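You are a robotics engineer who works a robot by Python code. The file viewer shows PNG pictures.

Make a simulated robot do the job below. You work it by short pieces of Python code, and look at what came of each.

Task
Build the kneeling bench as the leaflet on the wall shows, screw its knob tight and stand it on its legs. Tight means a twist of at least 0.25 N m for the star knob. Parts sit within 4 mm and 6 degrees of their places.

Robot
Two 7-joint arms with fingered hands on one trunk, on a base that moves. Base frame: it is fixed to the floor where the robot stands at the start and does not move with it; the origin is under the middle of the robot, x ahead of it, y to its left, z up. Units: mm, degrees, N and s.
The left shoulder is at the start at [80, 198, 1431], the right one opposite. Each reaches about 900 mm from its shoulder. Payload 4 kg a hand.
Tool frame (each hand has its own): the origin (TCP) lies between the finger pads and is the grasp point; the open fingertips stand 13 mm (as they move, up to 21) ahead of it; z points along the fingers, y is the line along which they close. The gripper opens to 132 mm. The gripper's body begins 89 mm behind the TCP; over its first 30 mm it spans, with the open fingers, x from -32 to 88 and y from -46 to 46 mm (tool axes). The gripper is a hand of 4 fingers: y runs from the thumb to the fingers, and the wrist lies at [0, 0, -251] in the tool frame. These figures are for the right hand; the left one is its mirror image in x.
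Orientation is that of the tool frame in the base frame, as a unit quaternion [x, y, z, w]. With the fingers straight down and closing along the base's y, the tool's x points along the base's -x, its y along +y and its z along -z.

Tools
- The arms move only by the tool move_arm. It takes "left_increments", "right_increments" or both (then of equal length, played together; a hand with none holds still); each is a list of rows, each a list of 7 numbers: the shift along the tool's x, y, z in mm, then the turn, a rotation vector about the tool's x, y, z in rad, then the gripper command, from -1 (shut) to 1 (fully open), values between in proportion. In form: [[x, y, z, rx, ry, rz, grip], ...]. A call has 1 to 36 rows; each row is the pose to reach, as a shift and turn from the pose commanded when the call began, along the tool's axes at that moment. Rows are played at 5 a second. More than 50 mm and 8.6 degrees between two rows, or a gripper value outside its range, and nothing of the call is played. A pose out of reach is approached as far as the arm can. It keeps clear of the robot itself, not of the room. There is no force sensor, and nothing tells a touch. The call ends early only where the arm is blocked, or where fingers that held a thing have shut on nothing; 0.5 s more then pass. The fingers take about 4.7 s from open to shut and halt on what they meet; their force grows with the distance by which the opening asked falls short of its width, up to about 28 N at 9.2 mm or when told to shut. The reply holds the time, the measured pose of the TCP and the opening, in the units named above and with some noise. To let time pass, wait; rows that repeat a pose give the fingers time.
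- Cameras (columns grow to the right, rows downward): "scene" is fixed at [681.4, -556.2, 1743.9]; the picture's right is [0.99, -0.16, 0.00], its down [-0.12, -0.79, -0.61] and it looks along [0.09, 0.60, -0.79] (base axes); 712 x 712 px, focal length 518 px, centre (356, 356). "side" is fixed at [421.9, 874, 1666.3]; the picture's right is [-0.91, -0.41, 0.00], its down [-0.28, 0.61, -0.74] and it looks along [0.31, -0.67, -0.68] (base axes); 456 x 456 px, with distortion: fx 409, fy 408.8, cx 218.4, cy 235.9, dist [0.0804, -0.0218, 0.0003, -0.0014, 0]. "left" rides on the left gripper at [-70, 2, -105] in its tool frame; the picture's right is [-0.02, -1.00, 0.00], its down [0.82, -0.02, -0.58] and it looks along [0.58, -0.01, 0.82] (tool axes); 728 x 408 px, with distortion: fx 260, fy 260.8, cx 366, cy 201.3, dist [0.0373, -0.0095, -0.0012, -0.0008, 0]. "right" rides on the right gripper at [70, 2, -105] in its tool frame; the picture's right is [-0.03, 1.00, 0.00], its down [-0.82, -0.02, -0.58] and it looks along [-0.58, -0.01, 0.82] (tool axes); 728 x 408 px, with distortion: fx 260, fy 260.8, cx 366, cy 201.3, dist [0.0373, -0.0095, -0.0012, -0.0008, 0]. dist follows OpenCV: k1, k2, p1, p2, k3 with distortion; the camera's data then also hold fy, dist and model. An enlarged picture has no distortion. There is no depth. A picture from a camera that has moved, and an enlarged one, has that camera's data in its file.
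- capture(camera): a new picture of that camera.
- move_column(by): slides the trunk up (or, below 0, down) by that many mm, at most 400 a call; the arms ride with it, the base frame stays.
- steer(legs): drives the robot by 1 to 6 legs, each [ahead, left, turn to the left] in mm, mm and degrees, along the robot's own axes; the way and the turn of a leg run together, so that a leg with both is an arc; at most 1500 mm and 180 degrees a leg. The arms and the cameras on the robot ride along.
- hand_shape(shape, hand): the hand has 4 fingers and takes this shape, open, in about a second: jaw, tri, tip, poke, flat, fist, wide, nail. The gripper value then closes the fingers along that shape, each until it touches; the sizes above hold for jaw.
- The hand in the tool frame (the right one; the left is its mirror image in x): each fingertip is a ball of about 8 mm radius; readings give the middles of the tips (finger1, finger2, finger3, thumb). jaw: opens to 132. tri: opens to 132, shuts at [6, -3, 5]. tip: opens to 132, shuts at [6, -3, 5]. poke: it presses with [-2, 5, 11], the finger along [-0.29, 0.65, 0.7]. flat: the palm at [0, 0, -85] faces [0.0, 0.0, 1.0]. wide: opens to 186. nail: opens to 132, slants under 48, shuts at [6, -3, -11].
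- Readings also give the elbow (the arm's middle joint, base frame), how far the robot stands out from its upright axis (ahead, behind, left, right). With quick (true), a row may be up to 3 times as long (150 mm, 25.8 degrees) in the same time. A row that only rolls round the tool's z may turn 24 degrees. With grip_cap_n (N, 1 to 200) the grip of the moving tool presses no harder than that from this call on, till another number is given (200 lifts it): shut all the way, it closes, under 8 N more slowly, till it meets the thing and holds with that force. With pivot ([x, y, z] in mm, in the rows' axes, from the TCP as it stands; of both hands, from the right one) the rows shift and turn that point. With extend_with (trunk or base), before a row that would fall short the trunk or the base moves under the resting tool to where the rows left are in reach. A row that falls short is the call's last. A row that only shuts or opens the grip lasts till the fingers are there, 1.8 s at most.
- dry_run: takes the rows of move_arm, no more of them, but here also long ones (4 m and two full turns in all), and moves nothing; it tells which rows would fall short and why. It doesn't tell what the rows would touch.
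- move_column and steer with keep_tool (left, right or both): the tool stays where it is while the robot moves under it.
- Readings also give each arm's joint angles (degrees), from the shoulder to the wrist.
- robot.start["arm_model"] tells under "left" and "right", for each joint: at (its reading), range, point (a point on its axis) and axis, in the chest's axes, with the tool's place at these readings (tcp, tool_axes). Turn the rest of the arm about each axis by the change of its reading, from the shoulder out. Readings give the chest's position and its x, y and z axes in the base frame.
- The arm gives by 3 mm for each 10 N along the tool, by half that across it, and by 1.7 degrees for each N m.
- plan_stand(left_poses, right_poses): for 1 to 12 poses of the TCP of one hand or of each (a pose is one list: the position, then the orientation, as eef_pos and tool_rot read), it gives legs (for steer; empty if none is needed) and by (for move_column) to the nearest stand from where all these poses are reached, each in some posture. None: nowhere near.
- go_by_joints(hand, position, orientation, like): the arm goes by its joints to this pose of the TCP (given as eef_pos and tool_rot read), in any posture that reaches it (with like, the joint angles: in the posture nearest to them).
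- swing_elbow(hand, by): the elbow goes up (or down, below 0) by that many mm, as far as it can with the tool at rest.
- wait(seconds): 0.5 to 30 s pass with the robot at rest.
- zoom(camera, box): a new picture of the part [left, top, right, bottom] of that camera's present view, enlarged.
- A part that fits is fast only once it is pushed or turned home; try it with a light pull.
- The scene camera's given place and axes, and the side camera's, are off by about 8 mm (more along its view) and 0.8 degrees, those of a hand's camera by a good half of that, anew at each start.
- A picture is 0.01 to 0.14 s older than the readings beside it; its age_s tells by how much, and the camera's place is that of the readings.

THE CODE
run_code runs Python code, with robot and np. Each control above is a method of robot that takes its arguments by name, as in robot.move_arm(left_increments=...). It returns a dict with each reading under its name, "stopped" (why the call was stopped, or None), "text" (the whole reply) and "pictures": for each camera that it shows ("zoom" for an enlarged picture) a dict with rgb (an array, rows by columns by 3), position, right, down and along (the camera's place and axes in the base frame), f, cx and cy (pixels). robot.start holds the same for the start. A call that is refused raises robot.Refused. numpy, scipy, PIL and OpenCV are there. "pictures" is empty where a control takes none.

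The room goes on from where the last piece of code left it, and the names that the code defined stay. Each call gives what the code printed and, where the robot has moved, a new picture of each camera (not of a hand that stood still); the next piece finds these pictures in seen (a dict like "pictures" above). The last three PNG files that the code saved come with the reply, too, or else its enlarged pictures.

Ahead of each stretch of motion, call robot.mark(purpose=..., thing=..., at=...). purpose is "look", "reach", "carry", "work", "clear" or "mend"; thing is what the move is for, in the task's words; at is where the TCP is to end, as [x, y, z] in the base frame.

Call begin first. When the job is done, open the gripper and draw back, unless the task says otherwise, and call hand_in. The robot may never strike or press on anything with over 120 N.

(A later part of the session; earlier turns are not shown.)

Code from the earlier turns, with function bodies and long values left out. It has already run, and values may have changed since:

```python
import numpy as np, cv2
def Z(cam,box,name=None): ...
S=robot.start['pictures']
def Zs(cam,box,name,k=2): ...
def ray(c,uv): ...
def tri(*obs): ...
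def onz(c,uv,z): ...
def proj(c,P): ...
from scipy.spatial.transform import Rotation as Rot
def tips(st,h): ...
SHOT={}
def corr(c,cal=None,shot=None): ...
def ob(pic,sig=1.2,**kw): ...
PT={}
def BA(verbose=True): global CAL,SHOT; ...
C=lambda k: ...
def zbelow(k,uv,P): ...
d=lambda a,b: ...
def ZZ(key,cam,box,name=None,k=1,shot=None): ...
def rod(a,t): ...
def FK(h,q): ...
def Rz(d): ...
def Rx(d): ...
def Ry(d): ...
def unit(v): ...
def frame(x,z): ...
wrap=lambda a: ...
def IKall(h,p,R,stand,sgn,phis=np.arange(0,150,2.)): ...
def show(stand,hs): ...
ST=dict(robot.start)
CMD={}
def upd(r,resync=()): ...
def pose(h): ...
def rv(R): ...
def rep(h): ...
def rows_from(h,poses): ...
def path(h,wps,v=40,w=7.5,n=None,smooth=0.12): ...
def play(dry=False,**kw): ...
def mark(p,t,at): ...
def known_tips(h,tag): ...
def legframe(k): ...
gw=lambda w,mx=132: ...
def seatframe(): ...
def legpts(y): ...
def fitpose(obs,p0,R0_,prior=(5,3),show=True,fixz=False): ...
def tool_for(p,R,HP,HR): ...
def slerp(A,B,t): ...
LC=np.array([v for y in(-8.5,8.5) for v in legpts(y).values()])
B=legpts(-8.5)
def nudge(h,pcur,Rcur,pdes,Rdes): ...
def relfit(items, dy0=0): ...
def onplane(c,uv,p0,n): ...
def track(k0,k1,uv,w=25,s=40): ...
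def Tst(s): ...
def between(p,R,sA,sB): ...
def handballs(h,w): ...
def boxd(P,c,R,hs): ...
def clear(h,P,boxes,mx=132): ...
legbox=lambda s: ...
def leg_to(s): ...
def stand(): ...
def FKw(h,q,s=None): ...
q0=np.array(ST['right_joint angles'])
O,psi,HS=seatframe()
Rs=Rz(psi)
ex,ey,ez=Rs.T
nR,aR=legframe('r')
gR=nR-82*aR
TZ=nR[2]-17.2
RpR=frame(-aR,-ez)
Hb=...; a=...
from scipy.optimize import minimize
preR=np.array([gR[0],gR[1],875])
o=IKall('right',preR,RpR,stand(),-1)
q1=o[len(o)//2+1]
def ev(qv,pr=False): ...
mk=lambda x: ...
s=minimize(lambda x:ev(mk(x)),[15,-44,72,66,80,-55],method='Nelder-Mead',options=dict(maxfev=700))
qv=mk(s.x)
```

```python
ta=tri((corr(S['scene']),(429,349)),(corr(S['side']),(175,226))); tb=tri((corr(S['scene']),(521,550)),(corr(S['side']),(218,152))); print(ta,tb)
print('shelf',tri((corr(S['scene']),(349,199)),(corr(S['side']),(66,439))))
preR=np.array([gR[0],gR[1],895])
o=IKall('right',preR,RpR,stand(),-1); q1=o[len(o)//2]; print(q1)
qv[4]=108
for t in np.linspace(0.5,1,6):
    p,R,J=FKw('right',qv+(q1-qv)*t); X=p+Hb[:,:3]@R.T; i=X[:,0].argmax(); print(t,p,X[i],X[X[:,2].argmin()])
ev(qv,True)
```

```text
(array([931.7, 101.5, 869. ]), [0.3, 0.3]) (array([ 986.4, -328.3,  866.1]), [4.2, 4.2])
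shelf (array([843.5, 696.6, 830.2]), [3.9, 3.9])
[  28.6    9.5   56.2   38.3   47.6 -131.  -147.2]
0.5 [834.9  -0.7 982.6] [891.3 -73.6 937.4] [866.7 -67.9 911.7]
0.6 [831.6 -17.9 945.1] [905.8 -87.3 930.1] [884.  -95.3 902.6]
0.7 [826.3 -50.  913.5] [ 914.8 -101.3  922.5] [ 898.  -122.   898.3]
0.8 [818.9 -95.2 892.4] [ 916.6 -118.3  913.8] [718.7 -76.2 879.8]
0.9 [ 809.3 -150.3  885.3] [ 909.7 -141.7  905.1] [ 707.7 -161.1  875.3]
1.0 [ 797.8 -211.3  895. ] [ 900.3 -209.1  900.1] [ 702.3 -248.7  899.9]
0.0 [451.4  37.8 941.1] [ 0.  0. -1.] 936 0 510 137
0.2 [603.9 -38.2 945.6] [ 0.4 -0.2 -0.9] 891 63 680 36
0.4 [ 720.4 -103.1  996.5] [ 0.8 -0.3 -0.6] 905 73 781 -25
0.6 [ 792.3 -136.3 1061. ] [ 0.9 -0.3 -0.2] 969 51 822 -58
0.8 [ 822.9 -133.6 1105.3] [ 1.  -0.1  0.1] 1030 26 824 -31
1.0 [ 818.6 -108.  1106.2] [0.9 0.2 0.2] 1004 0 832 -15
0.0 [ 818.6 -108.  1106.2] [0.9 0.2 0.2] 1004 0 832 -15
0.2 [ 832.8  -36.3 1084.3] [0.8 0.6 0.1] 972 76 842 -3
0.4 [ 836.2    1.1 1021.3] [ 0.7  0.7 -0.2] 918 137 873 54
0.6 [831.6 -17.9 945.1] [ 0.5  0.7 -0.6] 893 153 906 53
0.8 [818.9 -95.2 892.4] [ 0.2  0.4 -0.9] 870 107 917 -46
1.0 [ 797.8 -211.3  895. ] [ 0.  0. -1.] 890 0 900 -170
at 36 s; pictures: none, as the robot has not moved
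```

```python
def gbj(h,p,R,like):
    r=robot.go_by_joints(hand=h,position=[float(x) for x in p],orientation=[float(x) for x in Rot.from_matrix(R).as_quat()],like=[float(x) for x in like])
    upd(r); CMD[h]=(np.array(p,float),R); rep(h); return r
pv,Rv,_=FKw('right',qv)
r=gbj('right',pv,Rv,qv)
if not r['stopped'] and np.abs(np.array(ST['right_joint angles'])-qv).max()<25:
    r=gbj('right',preR,RpR,q1)
    ZZ('s13a','right',[230,60,500,300],'a.png',2,'s13')
    print([(n,proj(C('s13a'),PT[n])[0]) for n in ['r2','r3','rm1','rm2','rm3','rm4']])
```

```text
Traceback (most recent call last):
  File "code35", line 6, in <module>
    r=gbj('right',pv,Rv,qv)
  File "code35", line 3, in gbj
    r=robot.go_by_joints(hand=h,position=[float(x) for x in p],orientation=[float(x) for x in Rot.from_matrix(R).as_quat()],like=[float(x) for x in like])
Refused: it found no way there; nothing moved
at 36 s; pictures: scene, side
```

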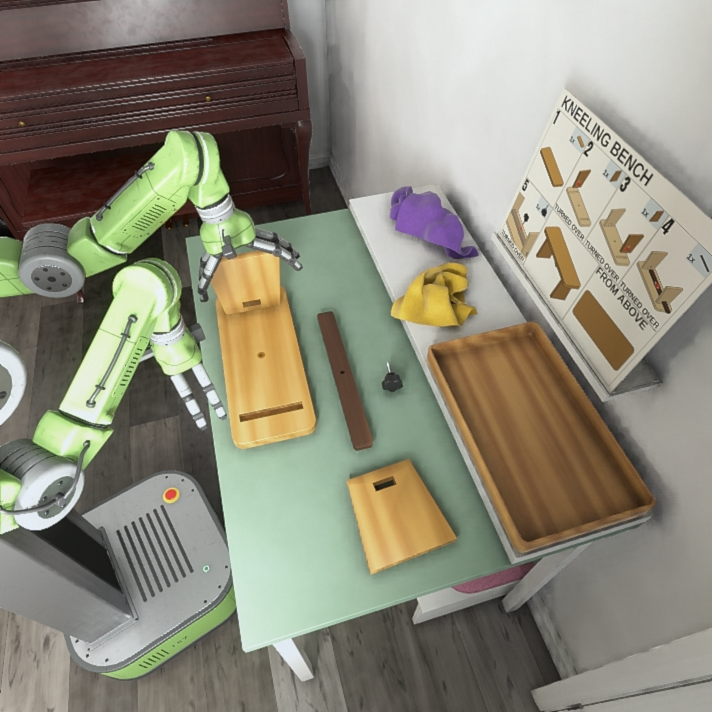

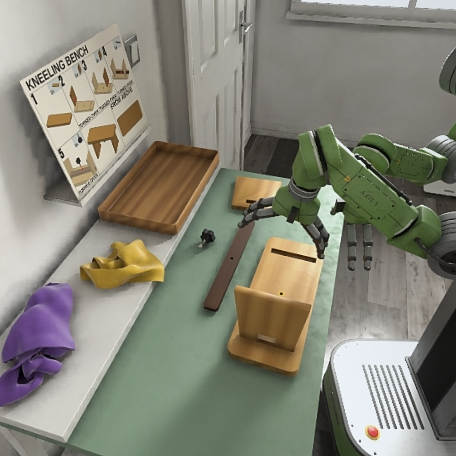

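```python
r=play(dry=True,right=[(pv,Rv,1)])
cands=[np.array(x,float) for x in ([25,-38,68,72,95,-35,-60],[20,-30,70,65,85,-35,-70],[30,-25,60,70,85,-40,-80])]
for c in cands: print(c); ev(c,True)
```

```text
1 rows: right hand would fall short: row 1 (row 1: joint 4, 5 at its end (1 is at the shoulder); short by 275.0 mm and 107.0 degrees; another posture of the arm reaches the last pose; with extend_with the robot looks for a place from which the rows are in reach)
right fingertips at the last pose, as now bent (base frame): [[813.0, -191.0, 1172.0], [823.0, -207.0, 1141.0], [798.0, -33.0, 1039.0], [786.0, -18.0, 1069.0]]
[ 25. -38.  68.  72.  95. -35. -60.]
0.0 [451.4  37.8 941.1] [ 0.  0. -1.] 936 0 510 137
0.2 [629.1 -44.  962.3] [ 0.5 -0.2 -0.8] 898 70 704 22
0.4 [ 754.5 -106.8 1045.3] [ 0.9 -0.3 -0.4] 946 79 803 -24
0.6 [ 820.6 -120.1 1131.2] [ 1.  -0.2  0. ] 1065 69 836 -21
0.8 [ 842.1  -89.5 1162.9] [1.  0.1 0.2] 1045 61 843 8
1.0 [ 830.3  -54.  1114.5] [0.9 0.5 0.1] 1002 0 838 -17
0.0 [ 830.3  -54.  1114.5] [0.9 0.5 0.1] 1002 0 838 -17
0.2 [ 837.8  -14.4 1059.9] [ 0.7  0.7 -0.1] 951 65 868 29
0.4 [838.3  -9.8 991.5] [ 0.6  0.7 -0.4] 916 109 897 58
0.6 [831.6 -45.6 928.6] [ 0.4  0.6 -0.7] 899 117 916 24
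0.8 [ 817.7 -117.2  891.3] [ 0.2  0.3 -0.9] 867 80 917 -76
1.0 [ 797.8 -211.3  895. ] [ 0.  0. -1.] 890 0 900 -170
[ 20. -30.  70.  65.  85. -35. -70.]
0.0 [451.4  37.8 941.1] [ 0.  0. -1.] 936 0 510 137
0.2 [636.5 -38.8 970.7] [ 0.5 -0.2 -0.8] 904 77 711 27
0.4 [ 765.6  -92.8 1068.3] [ 0.9 -0.3 -0.3] 969 97 810 -8
0.6 [ 833.1  -90.9 1164.5] [ 1.  -0.2  0.1] 1081 94 846 11
0.8 [ 859.3  -45.4 1193.4] [0.9 0.2 0.3] 1064 74 866 41
1.0 [ 858.7   -8.  1129.6] [0.8 0.6 0.1] 1017 0 882 10
0.0 [ 858.7   -8.  1129.6] [0.8 0.6 0.1] 1017 0 882 10
0.2 [ 861.9   15.1 1068.9] [ 0.7  0.7 -0.1] 971 58 906 74
0.4 [858.2   4.9 999.1] [ 0.6  0.7 -0.4] 940 97 925 75
0.6 [846.2 -40.8 936.7] [ 0.4  0.6 -0.7] 917 103 934 26
0.8 [ 825.5 -116.7  897.9] [ 0.2  0.3 -0.9] 871 71 925 -80
1.0 [ 797.8 -211.3  895. ] [ 0.  0. -1.] 890 0 900 -170
[ 30. -25.  60.  70.  85. -40. -80.]
0.0 [451.4  37.8 941.1] [ 0.  0. -1.] 936 0 510 137
0.2 [644.1 -51.1 968.6] [ 0.6 -0.3 -0.8] 900 54 718 17
0.4 [ 774.2 -122.8 1066. ] [ 0.9 -0.4 -0.3] 969 59 820 -25
0.6 [ 841.8 -137.9 1158.9] [ 1.  -0.2  0.1] 1069 80 864 -38
0.8 [ 872.9 -109.4 1178.4] [0.9 0.1 0.3] 1048 78 890 -34
1.0 [ 876.8  -93.  1101.9] [0.9 0.5 0.1] 991 0 903 -51
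0.0 [ 876.8  -93.  1101.9] [0.9 0.5 0.1] 991 0 903 -51
0.2 [ 879.8  -58.  1044.5] [ 0.8  0.6 -0.2] 957 60 923 14
0.4 [871.  -53.5 980.9] [ 0.6  0.6 -0.5] 932 97 937 23
0.6 [852.3 -81.4 926. ] [ 0.4  0.5 -0.7] 902 100 939 -14
0.8 [ 826.5 -137.3  893.8] [ 0.2  0.3 -0.9] 867 67 926 -101
1.0 [ 797.8 -211.3  895. ] [ 0.  0. -1.] 890 0 900 -170
at 36 s; pictures: scene, side
```

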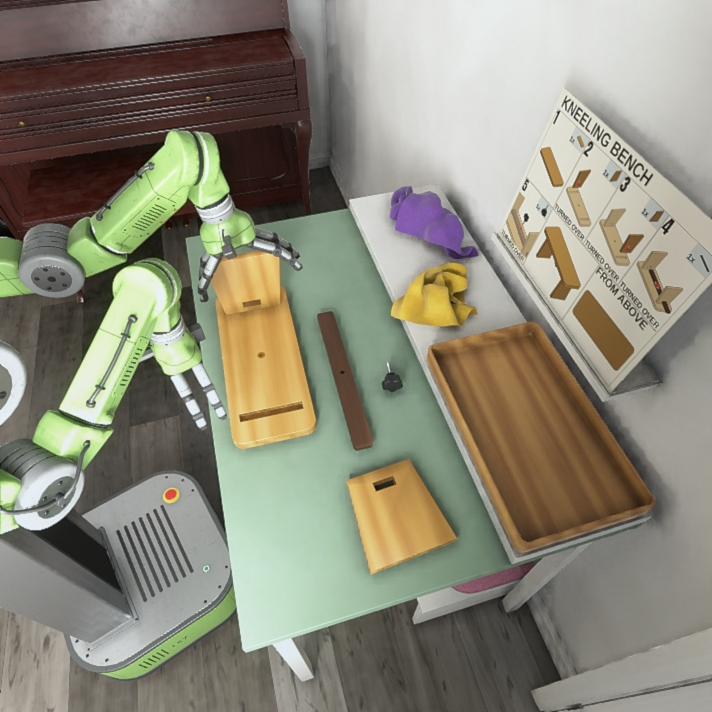

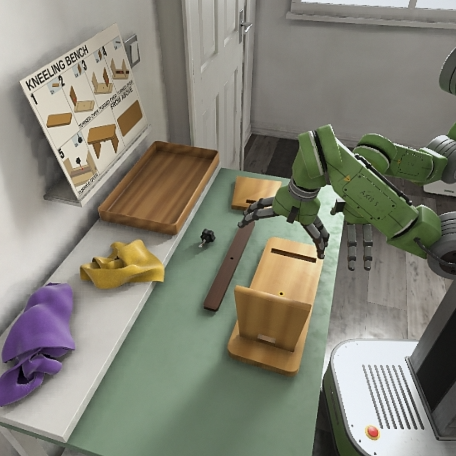

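```python
ok=False
for c in cands:
    pv,Rv,_=FKw('right',c)
    try:
        r=gbj('right',pv,Rv,c); ok=True; qv=c; break
    except robot.Refused as e: print(c,e)
if ok and not r['stopped'] and np.abs(np.array(ST['right_joint angles'])-qv).max()<25:
    r=gbj('right',preR,RpR,q1)
    ZZ('s13a','right',[230,60,500,300],'a.png',2,'s13')
    print([(n,proj(C('s13a'),PT[n])[0]) for n in ['r2','r3','rm1','rm2','rm3','rm4']])
```

```text
[ 25. -38.  68.  72.  95. -35. -60.] it found no way there; nothing moved
[ 20. -30.  70.  65.  85. -35. -70.] it found no way there; nothing moved
[ 30. -25.  60.  70.  85. -40. -80.] it found no way there; nothing moved
at 36 s; pictures: scene, side
```

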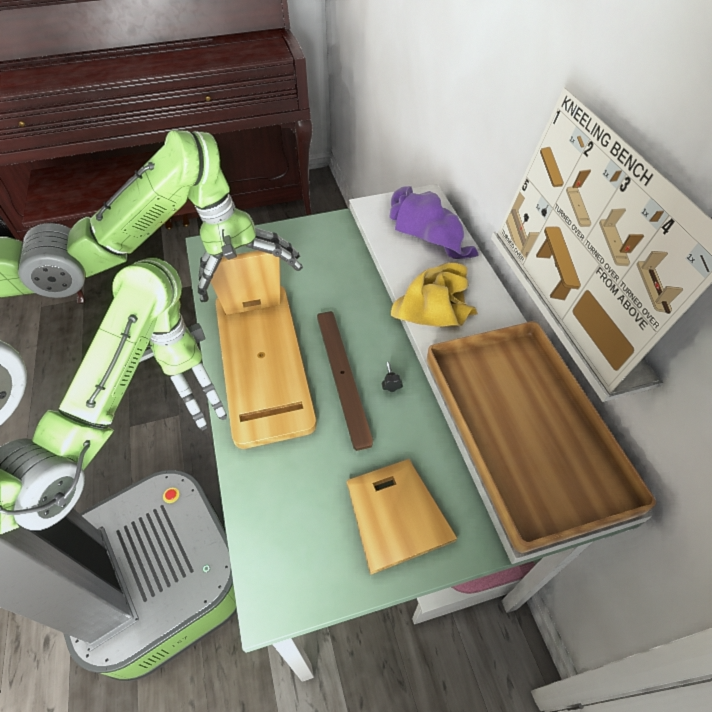

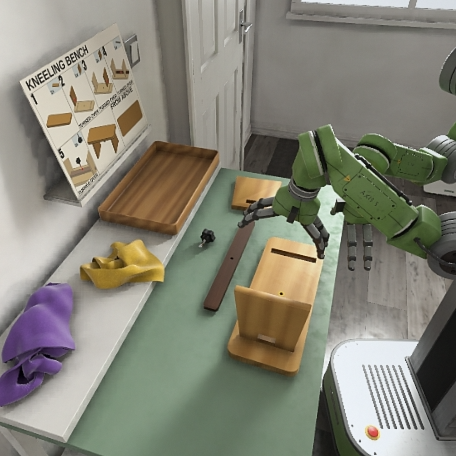

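```python
Rpl=frame(ez,ey); ppl=O-(HS+5)*ey+100*ez
def tail():
    return [(preR,RpR,1)]+[(preR*(1-t)+ppl*t+[0,0,40],Rz(-180*t+(psi-11.3)*t)@rod(RpR[:,1],np.radians(90*t))@RpR,1) for t in (.25,.5,.75,1)]
print(rv(tail()[-1][1]@Rpl.T))
for p,R,g in tail():
    o=IKall('right',p,R,stand(),-1); print(R[:,2],o[len(o)//2] if o else None)
for c in cands:
    P=[FKw('right',q0+(c-q0)*t)[:2]+(1,) for t in np.linspace(0,1,19)[1:]]+[FKw('right',c+(q1-c)*t)[:2]+(1,) for t in np.linspace(0,1,9)[1:-1]]+tail()
    r=play(dry=True,right=P)
```

```text
[ 0.  0. -0.]
[-0. -0. -1.] [  28.6    9.5   56.2   38.3   47.6 -131.  -147.2]
[-0.2 -0.3 -0.9] [  13.1   12.1   69.6   18.3   50.4 -156.3  -71. ]
[-0.7 -0.1 -0.7] None
[-0.7  0.6 -0.4] None
[-0.1  1.   0. ] [  33.5  -34.1   63.2   52.9  135.3 -130.5   39.1]
30 rows: right hand would fall short: row 13, 14, 15, 16, 17, 18, 19, 20, 21, 22, 23, 24, 28, 29, 30 (row 13: the arm would meet the robot's body; short by 15.0 mm and 15.0 degrees; another posture of the arm reaches the last pose; with extend_with the robot looks for a place from which the rows are in reach)
right fingertips at the last pose, as now bent (base frame): [[689.0, 21.0, 982.0], [689.0, 21.0, 946.0], [486.0, 2.0, 946.0], [487.0, 0.0, 982.0]]
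30 rows: right hand would fall short: row 14, 15, 16, 17, 18, 19, 20, 21, 22, 23, 24, 28, 29, 30 (row 14: joint 5 at its end (1 is at the shoulder); short by 5.0 mm and 109.0 degrees; another posture of the arm reaches the last pose; with extend_with the robot looks for a place from which the rows are in reach)
right fingertips at the last pose, as now bent (base frame): [[689.0, 21.0, 982.0], [689.0, 21.0, 946.0], [486.0, 2.0, 946.0], [487.0, 0.0, 982.0]]
30 rows: right hand would fall short: row 13, 14, 15, 16, 17, 18, 19, 20, 21, 22, 23, 24, 28, 29, 30 (row 13: joint 5 at its end (1 is at the shoulder); short by 5.0 mm and 119.0 degrees; another posture of the arm reaches the last pose; with extend_with the robot looks for a place from which the rows are in reach)
right fingertips at the last pose, as now bent (base frame): [[689.0, 21.0, 982.0], [689.0, 21.0, 946.0], [486.0, 2.0, 946.0], [487.0, 0.0, 982.0]]
at 36 s; pictures: scene, side
```

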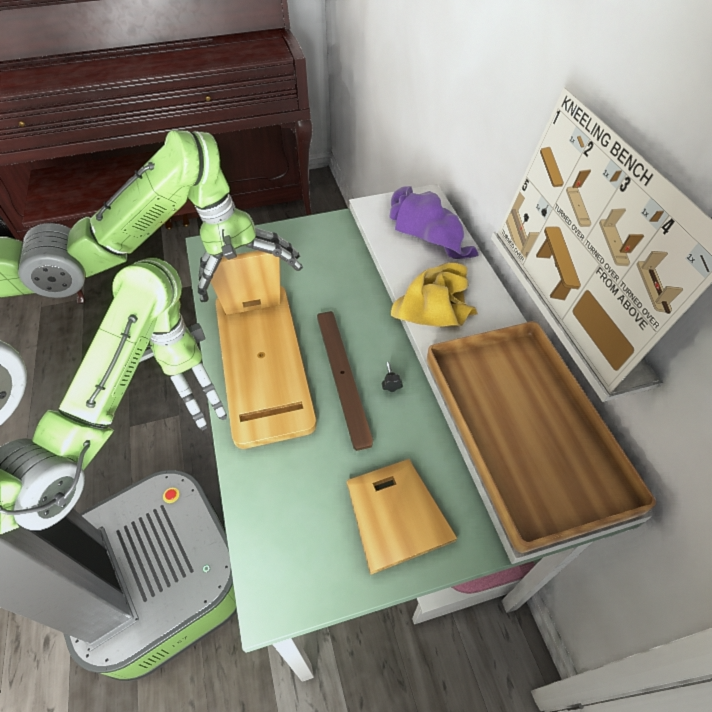

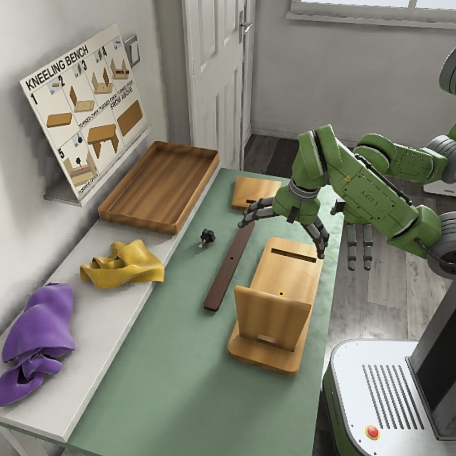

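```python
preR=np.array([gR[0],gR[1],905])
o=IKall('right',preR,RpR,stand(),-1); q1=o[len(o)//2]; print(q1)
cands=[np.array(x,float) for x in ([20,-12,35,82,85,-40,-75],[20,-2,25,82,80,-45,-85],[12,-15,55,62,80,-45,-85],[22,5,30,68,75,-50,-90])]
def ev2(qa,qb):
    a=FKw('right',qa)[0]; b=FKw('right',qb)[0]; dev=0; zz=9999; xm=0; tr=9999; lh=9999
    pl,Rl=pose('left'); HL=handballs('left',168); XL=pl+HL[:,:3]@Rl.T
    for t in np.linspace(0,1,31):
        p,R,J=FKw('right',qa+(qb-qa)*t); X=p+Hb[:,:3]@R.T
        u=np.clip((p-a)@(b-a)/np.sum((b-a)**2),0,1); dev=max(dev,np.linalg.norm(p-a-u*(b-a))); zz=min(zz,(X[:,2]-Hb[:,3]).min()); xm=max(xm,X[:,0].max())
        tr=min(tr,(boxd(X,np.array([1085,-100,840]),Rz(7.3),np.array([130,230,30]))-Hb[:,3]).min())
        lh=min(lh,(np.linalg.norm(X[:,None]-XL[None],axis=2)-Hb[:,3][:,None]-HL[:,3][None]).min())
    print('  end',b,'dev',round(dev),'low',round(zz),'xmax',round(xm),'tray',round(tr),'lefthand',round(lh))
for c in cands: print(c); ev2(q0,c); ev2(c,q1)
```

```text
[  28.6   10.1   55.3   40.6   50.  -134.5 -144.9]
[ 20. -12.  35.  82.  85. -40. -75.]
  end [ 861.9    6.9 1066.3] dev 112 low 890 xmax 891 tray 107 lefthand 57
  end [ 797.8 -211.3  905. ] dev 93 low 870 xmax 940 tray 41 lefthand 138
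[ 20.  -2.  25.  82.  80. -45. -85.]
  end [ 884.7   17.8 1040. ] dev 132 low 887 xmax 925 tray 74 lefthand 52
  end [ 797.8 -211.3  905. ] dev 79 low 867 xmax 953 tray 35 lefthand 151
[ 12. -15.  55.  62.  80. -45. -85.]
  end [ 852.    97.6 1054. ] dev 155 low 895 xmax 896 tray 97 lefthand 42
  end [ 797.8 -211.3  905. ] dev 71 low 874 xmax 935 tray 45 lefthand 90
[ 22.   5.  30.  68.  75. -50. -90.]
  end [ 932.9    4.4 1021.7] dev 147 low 888 xmax 975 tray 57 lefthand 42
  end [ 797.8 -211.3  905. ] dev 64 low 871 xmax 979 tray 36 lefthand 191
at 36 s; pictures: none, as the robot has not moved
```

```python
ok=False
for c in cands[:3]:
    pv,Rv,_=FKw('right',c)
    try:
        r=gbj('right',pv,Rv,c); ok=True; qv=c; break
    except robot.Refused as e: print(c,e)
if ok:
    qn=np.array(ST['right_joint angles']); ev2(qn,q1)
    if not r['stopped'] and np.abs(qn-qv).max()<12:
        r=gbj('right',preR,RpR,q1)
```

```text
right t=41.2 p=[ 862.8    5.1 1065.9] w=185.6 q=[ 20.3 -29.6  72.3  51.  101.5 -38.7 -95.4] chest=[ 145.8  -33.8 1310.7] err=[ 0.9 -1.8 -0.4] rot=[0.03, 0.19, 0.07]
  end [ 797.8 -211.2  905. ] dev 97 low 872 xmax 921 tray 49 lefthand 108
at 41 s; pictures: scene, right, side
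```

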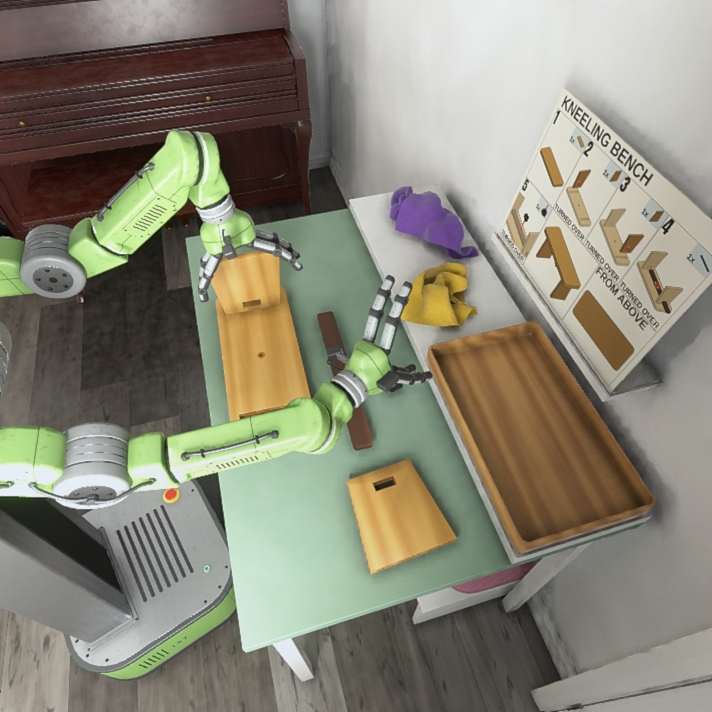

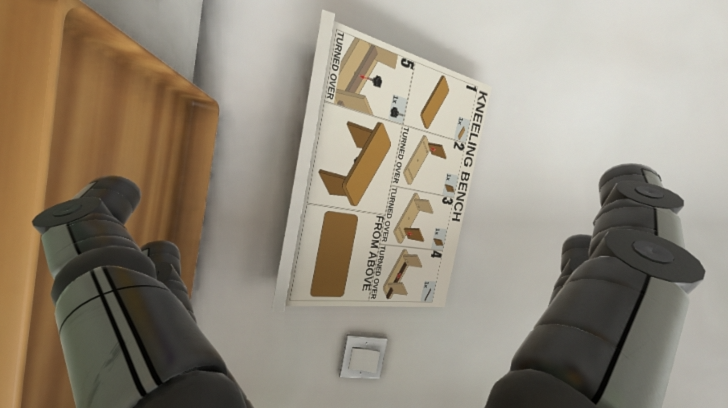

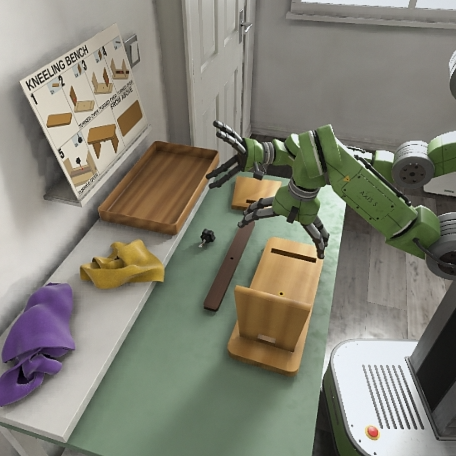

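```python
def go(h,P,**kw):
    r=play(dry=True,**{h:P})
    if 'every row is in reach' in r['text']: return play(**{h:P},**kw)
    raise RuntimeError('not in reach')
preR=np.array([gR[0],gR[1],864])
P=path('right',[(preR,RpR,gw(166,186))])
for p,R,g in P[::3]:
    o=IKall('right',p,R,stand(),-1); X=p+Hb[:,:3]@R.T; print(o[0],o[-1],round((X[:,2]-Hb[:,3]).min()))
r=go('right',P)
ZZ('s13a','right',[230,60,500,300],'a.png',2,'s13')
print([(n,proj(C('s13a'),PT[n])[0]) for n in ['r2','r3','rm1','rm2','rm3','rm4']])
```

```text
[  22.   -33.    93.2   23.8  114.3  -44.7 -110.5] [ 22.    8.5  -4.5 106.   82.2 -46.8 -68.5] 950
[  32.6  -18.7   94.9    3.8  109.2  -72.8 -111. ] [ 32.6   6.8  13.1  88.1  97.  -77.7 -78.3] 929
[  38.1   -2.3   82.     4.4  101.2  -95.2 -110.1] [  38.1   17.8   10.8   79.4  103.3 -105.8  -82.5] 913
[  39.3   10.9   69.8    7.2   92.9 -111.4 -113.9] [  39.3   27.2    9.3   71.5  104.3 -127.9  -87.5] 902
[  37.6   19.5   66.5    2.    78.8 -117.2 -126.4] [  37.6   31.    12.5   64.4   98.9 -143.1  -96. ] 893
[  34.1   19.    66.2    4.8   61.8 -118.2 -139.3] [  34.1   34.4    5.8   69.8   87.8 -152.2 -107.5] 882
[  29.8   11.3   71.4    7.3   40.9 -111.7 -155.5] [  29.8   26.7   12.7   70.5   62.9 -145.3 -132.2] 865
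21 rows: every row is in reach
right fingertips at the last pose, as now bent (base frame): [[701.0, -249.0, 877.0], [694.0, -213.0, 877.0], [894.0, -174.0, 877.0], [900.0, -209.0, 878.0]]
right t=46.1 p=[ 796.9 -210.9  862.9] w=167.2 q=[  28.8   11.8   41.8   50.7   47.9 -131.4 -147. ] chest=[ 146.2  -34.2 1310.3] err=[-0.6  0.2 -1.1] rot=[0.0, 0.0, -0.09]
[('r2', array([1014.9,  661. ])), ('r3', array([470.7, 668.9])), ('rm1', array([835.9, 532. ])), ('rm2', array([832.4, 596.1])), ('rm3', array([644.1, 597.9])), ('rm4', array([637.6, 534.4]))]
at 46 s; pictures: scene, right, side, a.png
```

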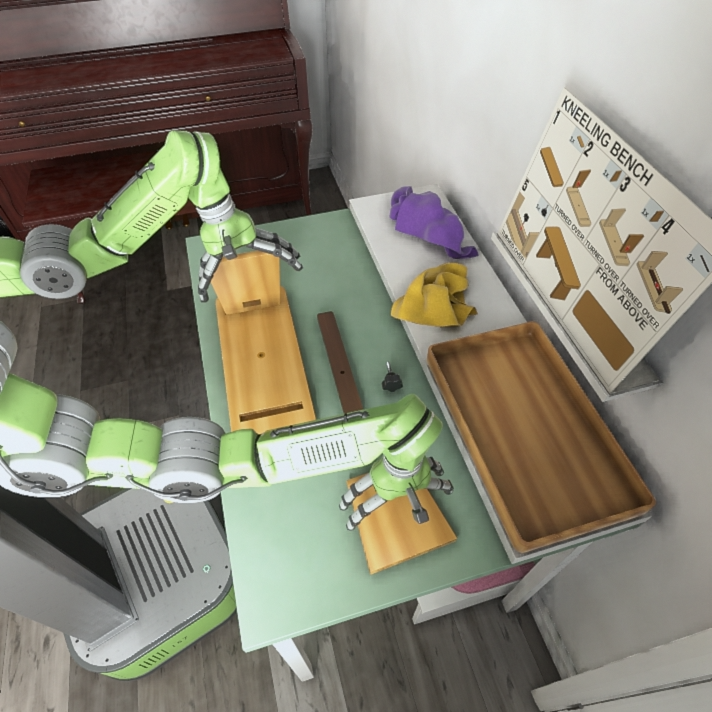

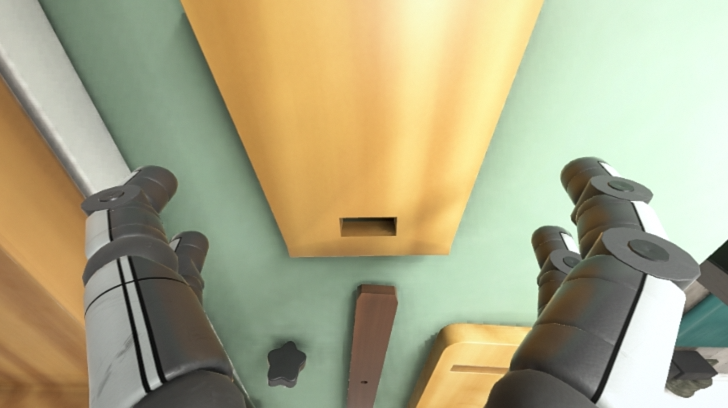

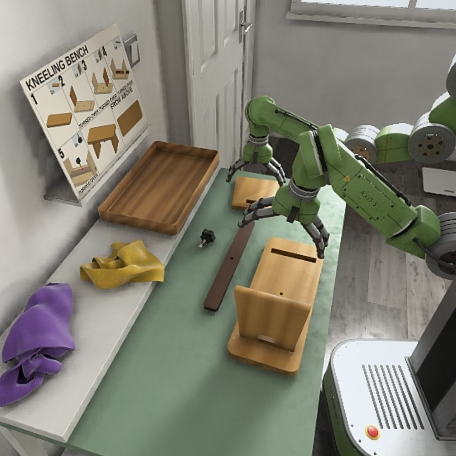

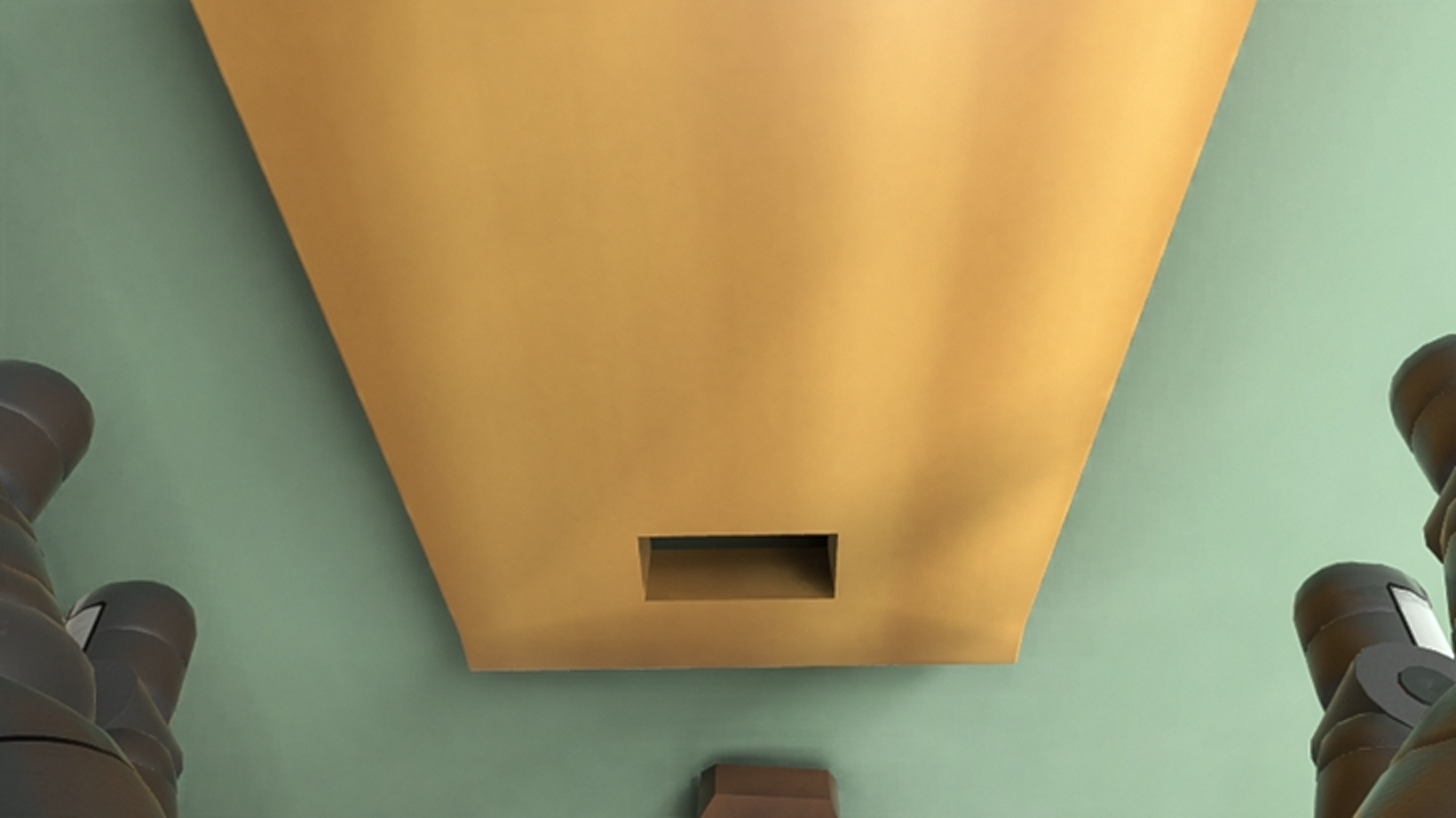

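```python
ZZ('s13b','right',[250,325,400,400],'b.png',2,'s13')
ob('s13a',1.5,r2=(1016.5,662.5),r3=(469.5,671),rm1=(838.5,533.5),rm2=(835,598.5),rm3=(644.5,600.5),rm4=(638,536))
BA(); O,psi,HS=seatframe(); Rs=Rz(psi); ex,ey,ez=Rs.T
nR,aR=legframe('r'); gR=nR-82*aR; TZ=nR[2]-17.2; print(O,gR,TZ); RpR=frame(-aR,-ez)
tgt=np.array([gR[0]+0.3,gR[1],TZ+13])
r=play(right=path('right',[(tgt,RpR)],v=14))
r=play(right=[(tgt,RpR,gw(110,186))]*2); print(ST['right_fingertips']); print(tips(ST,'right'))
if 125<ST['right_gripper_width']<150:
    mark('carry','right leg',O-HS*ey+75*ez)
    r=play(right=path('right',[(tgt+[0,0,45],None)],v=12)); print(ST['right_fingertips'])
    ZZ('s14a','right',[230,175,500,327],'a.png',2,'s14')
```

```text
cost 24.6623890391527 168
scene [-4.51, -2.94, 8.05, -0.03, -0.31, 0.13]
side [-2.33, -4.19, 4.07, -0.21, -0.6, 0.17]
left [0.04, 1.76, 1.18, -0.07, -0.04, -0.28]
right [-0.16, -6.12, -1.67, 0.33, -0.28, -0.15]
sd ins [0.4 0.4 0.6]
[572.8 178.1 822.8] [ 797.5 -211.1  818.6] 801.4380194766086
right t=47.4 p=[ 798.5 -211.6  815.5] w=167.2 q=[  28.8   14.1   33.7   50.    41.4 -120.8 -153.6] chest=[ 146.4  -34.2 1310.3] err=[ 0.7 -0.5  1.1] rot=[-0.0, 0.0, 0.02]
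right t=49.0 p=[ 797.3 -210.3  815.8] w=133.7 q=[  28.7   13.7   34.    50.3   41.4 -121.  -153.4] chest=[ 145.4  -34.3 1310.7] err=[-0.5  0.8  1.4] rot=[-0.07, -0.09, -0.07]
[[18.0, 80.8, 1.8], [-19.0, 76.1, 3.5], [-18.2, -75.4, 4.8], [18.1, -79.4, 1.9]]
[[ 721.5 -243.6  813.9]
 [ 719.  -206.4  812.2]
 [ 867.7 -177.8  811.1]
 [ 878.7 -212.6  814. ]]
right t=50.3 p=[ 797.7 -213.   857.7] w=133.5 q=[  28.9   11.7   41.4   50.6   47.2 -130.2 -147.8] chest=[ 148.3  -35.2 1309.9] err=[-0.1 -1.9 -1.7] rot=[0.02, -0.16, -0.07]
[[18.0, 80.8, 1.8], [-19.0, 76.1, 3.5], [-18.2, -75.4, 4.8], [18.1, -79.4, 1.9]]
at 50 s; pictures: scene, right, side, b.png, a.png
```

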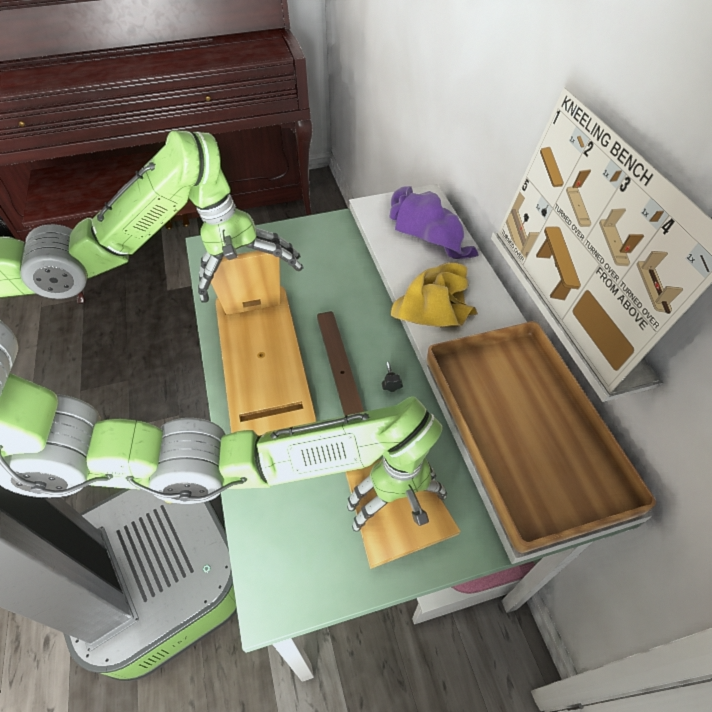

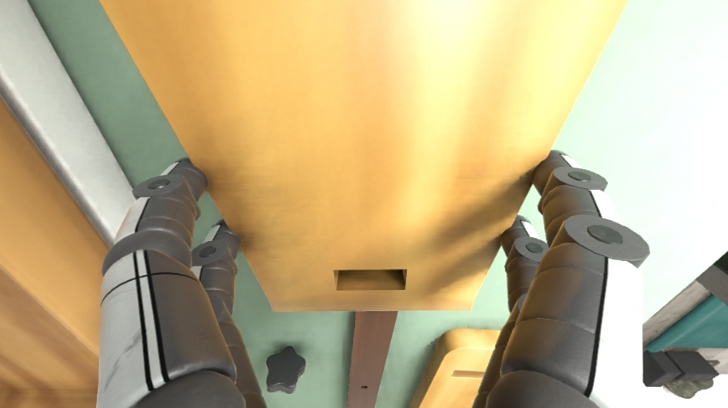

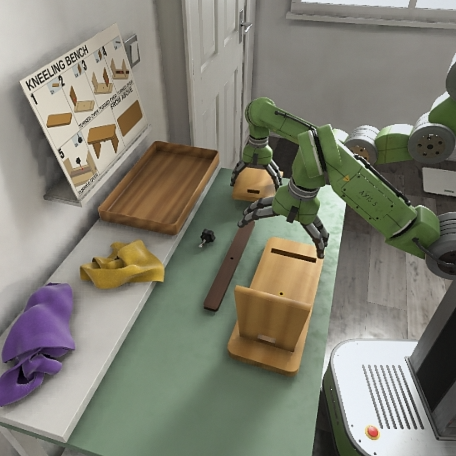

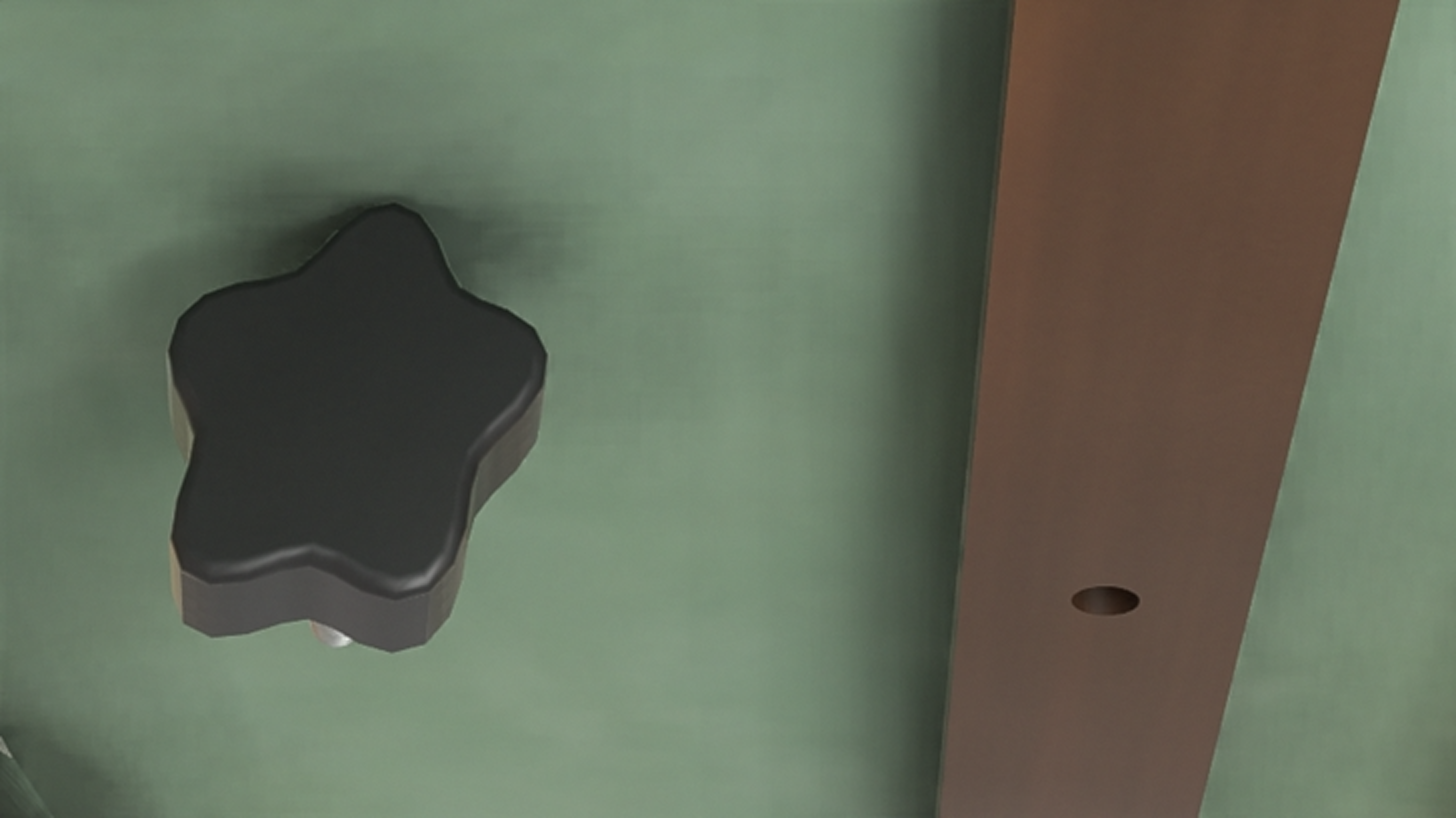

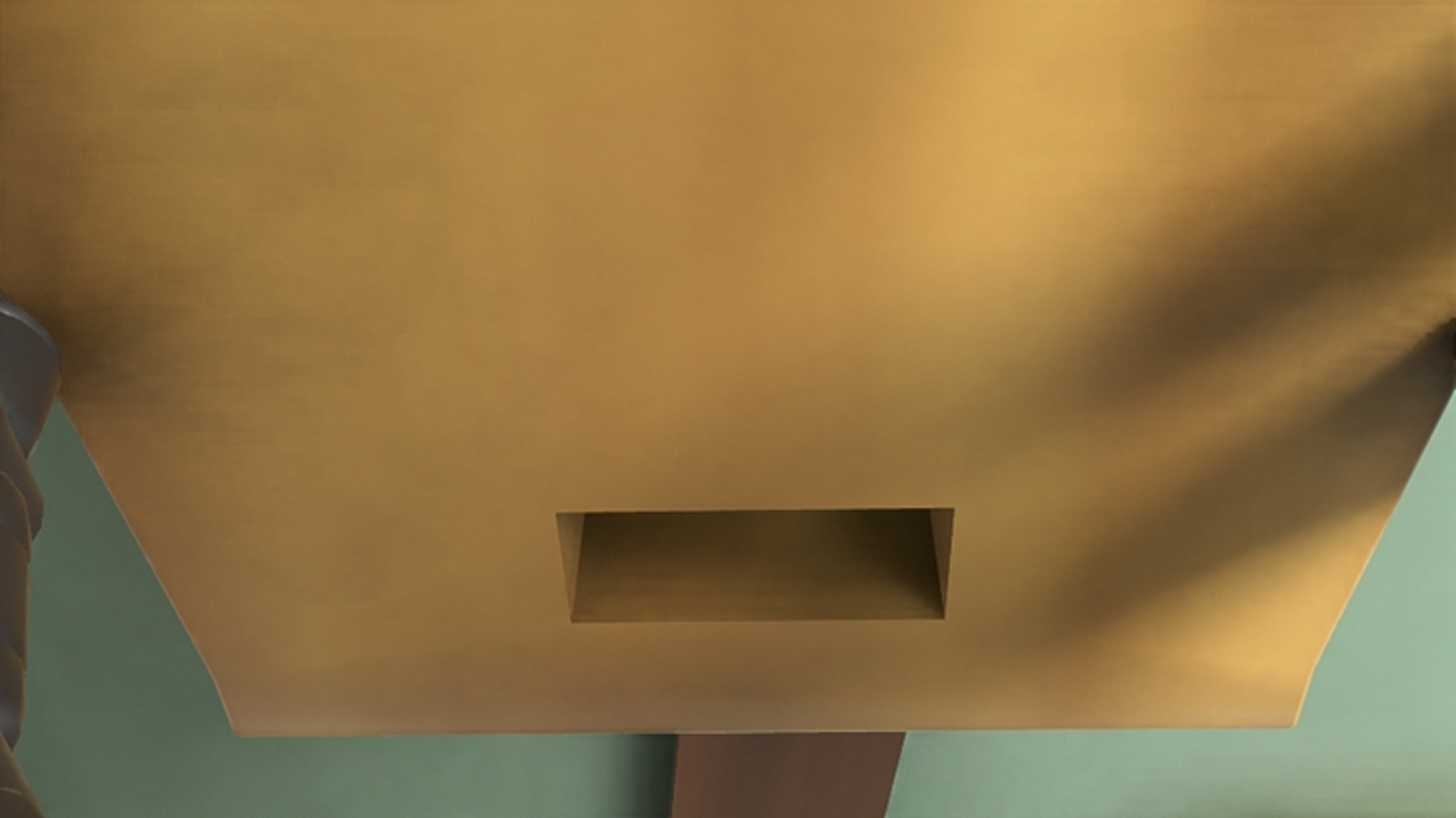

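```python
pt,Rt=pose('right')
RRh=np.stack([[0,1,0],[0,0,1],[1,0,0]],1).astype(float)
obs=[('s14a',B['nm'],(236,737),1),('s14a',B['np_'],(1296,727),1),('s14a',B['lm'],(571,622.5),1),('s14a',B['lp'],(946,618.5),1),('s14a',B['um'],(556,512.5),1),('s14a',B['up'],(954.5,507.5),1)]
p,R=fitpose(obs,pt+Rt@[-83,0,5.4],Rt@RRh)
HP,HR=Rt.T@(p-pt),Rt.T@R; print(HP,np.round(rv(HR@RRh.T),2))
ph,Rh=tool_for(O-HS*ey+7*ez,Rs,HP,HR)
p0,R0c=CMD['right']
def Rpath(t): return rod(ex,np.radians(90*t))@R0c@Rz(186*t)
print(rv(Rpath(1)@Rh.T))
W=[(p0*(1-t)+ph*t+[0,0,z],Rpath(t)) for t,z in ((.17,26),(.33,46),(.5,55),(.67,56),(.83,48))]
P=path('right',W+[(ph+[0,0,25],Rh),(ph,Rh,None,9)],w=7.2)
print([round((p+ (R@(HP[:,None]+HR@LC.T)).T)[:,2].min()) for p,R,g in P])
for p,R,g in P[::4]:
    o=IKall('right',p,R,stand(),-1); print(o[0],o[-1])
r=play(dry=True,right=P)
```

```text
res [-1.   0.3  0.9  0.4  1.4 -1.2 -1.5 -1.3  0.6  1.  -0.5  0.8]
[-82.6   0.4   3.7] [-0.2 -0.8 -0.2]
[-0.8 -0.2 -0.2]
[845, 847, 848, 849, 850, 850, 850, 851, 852, 853, 855, 858, 862, 867, 874, 879, 873, 868, 862, 856, 852, 849, 848, 848, 848, 850, 851, 854, 849, 839, 832, 830]
[  28.9    8.5   73.9    5.7   35.5 -107.4 -158.2] [  28.9   28.3    4.3   77.4   57.7 -143.2 -135.6]
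[  31.6    0.9   85.6    3.4   51.1 -114.1 -131.3] [  31.6   25.9    3.8   86.3   91.1 -165.4  -86.6]
[  34.4   -7.2   92.1    7.1   68.8 -122.8  -99.8] [  34.4    6.6   37.6   69.8  105.8 -165.7  -55.5]
[  36.7  -15.3   93.9   13.4   86.  -129.9  -67.8] [  36.7    2.4   36.3   75.3  130.  -175.   -13.9]
[  38.1  -23.2   92.7   20.6  101.4 -134.   -37.1] [  38.1    5.1   18.5   90.4  140.9 -170.7   15.5]
[  38.2  -30.3   91.4   22.9  112.9 -133.3  -12.4] [  38.2    0.8   13.2   94.   135.8 -152.5   26. ]
[  36.1  -35.4   94.8   12.7  121.4 -129.6    4.4] [  36.1    4.1   -7.5  103.4  136.4 -139.7   40. ]
[  33.4  -32.6   90.1    2.5  129.6 -128.5   15.6] [  33.4   -2.4   -3.1   93.4  138.  -131.    46. ]
32 rows: right hand would fall short: row 28, 29, 30, 31, 32 (row 28: joint 4, 6 at its end (1 is at the shoulder); short by 5.0 mm and 310.0 degrees; another posture of the arm reaches the last pose; with extend_with the robot looks for a place from which the rows are in reach)
right fingertips at the last pose, as now bent (base frame): [[667.0, 34.0, 930.0], [662.0, 35.0, 894.0], [512.0, 21.0, 895.0], [508.0, 18.0, 931.0]]
at 50 s; pictures: scene, side
```

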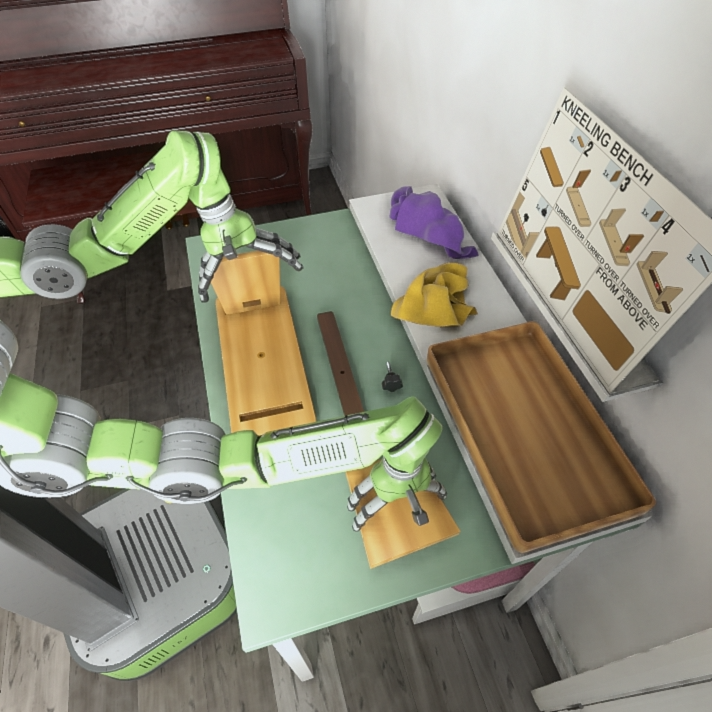

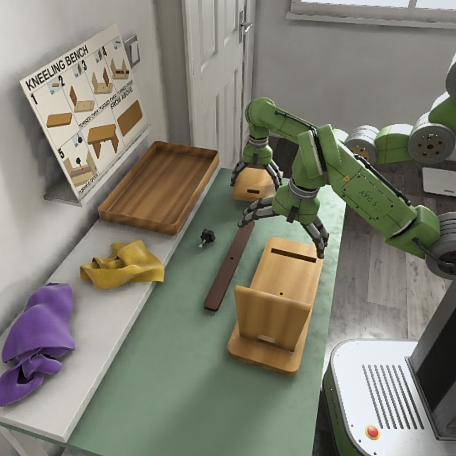

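```python
def rows_from(h,poses):
    p0,R0_=CMD[h]; out=[]; prev=np.zeros(3)
    for p,R,g in poses:
        v=Rot.from_matrix(R0_.T@R).as_rotvec(); n=np.linalg.norm(v)
        if n>1e-6:
            alt=v*(n-2*np.pi)/n
            if np.linalg.norm(alt-prev)<np.linalg.norm(v-prev): v=alt
        prev=v; out.append([*map(float,R0_.T@(p-p0)),*map(float,v),float(np.clip(g,-1,1))])
    return out
r=go('right',P); print(ST['right_fingertips'],ST['right_elbow'])
ZZ('s15a','right',[245,225,495,365],'a.png',2,'s15')
ZZ('s15b','scene',[212,325,330,443],'b.png',2)
ZZ('s15c','side',[255,195,335,275],'c.png',2)
```

```text
32 rows: every row is in reach
right fingertips at the last pose, as now bent (base frame): [[667.0, 34.0, 930.0], [662.0, 35.0, 894.0], [512.0, 21.0, 895.0], [508.0, 18.0, 931.0]]
right t=56.9 p=[587.6  23.9 913. ] w=133.2 q=[  33.6  -32.    86.1    5.7  129.6 -128.6   15.3] chest=[ 146.   -33.6 1307. ] err=[ 0.4 -0.1  0.7] rot=[0.01, -0.1, 0.05]
[[18.0, 80.8, 1.8], [-19.0, 76.1, 3.5], [-18.2, -75.4, 4.8], [18.1, -79.4, 1.9]] [363.7, -190.7, 1093.6]
at 57 s; pictures: scene, right, side, a.png, b.png, c.png
```

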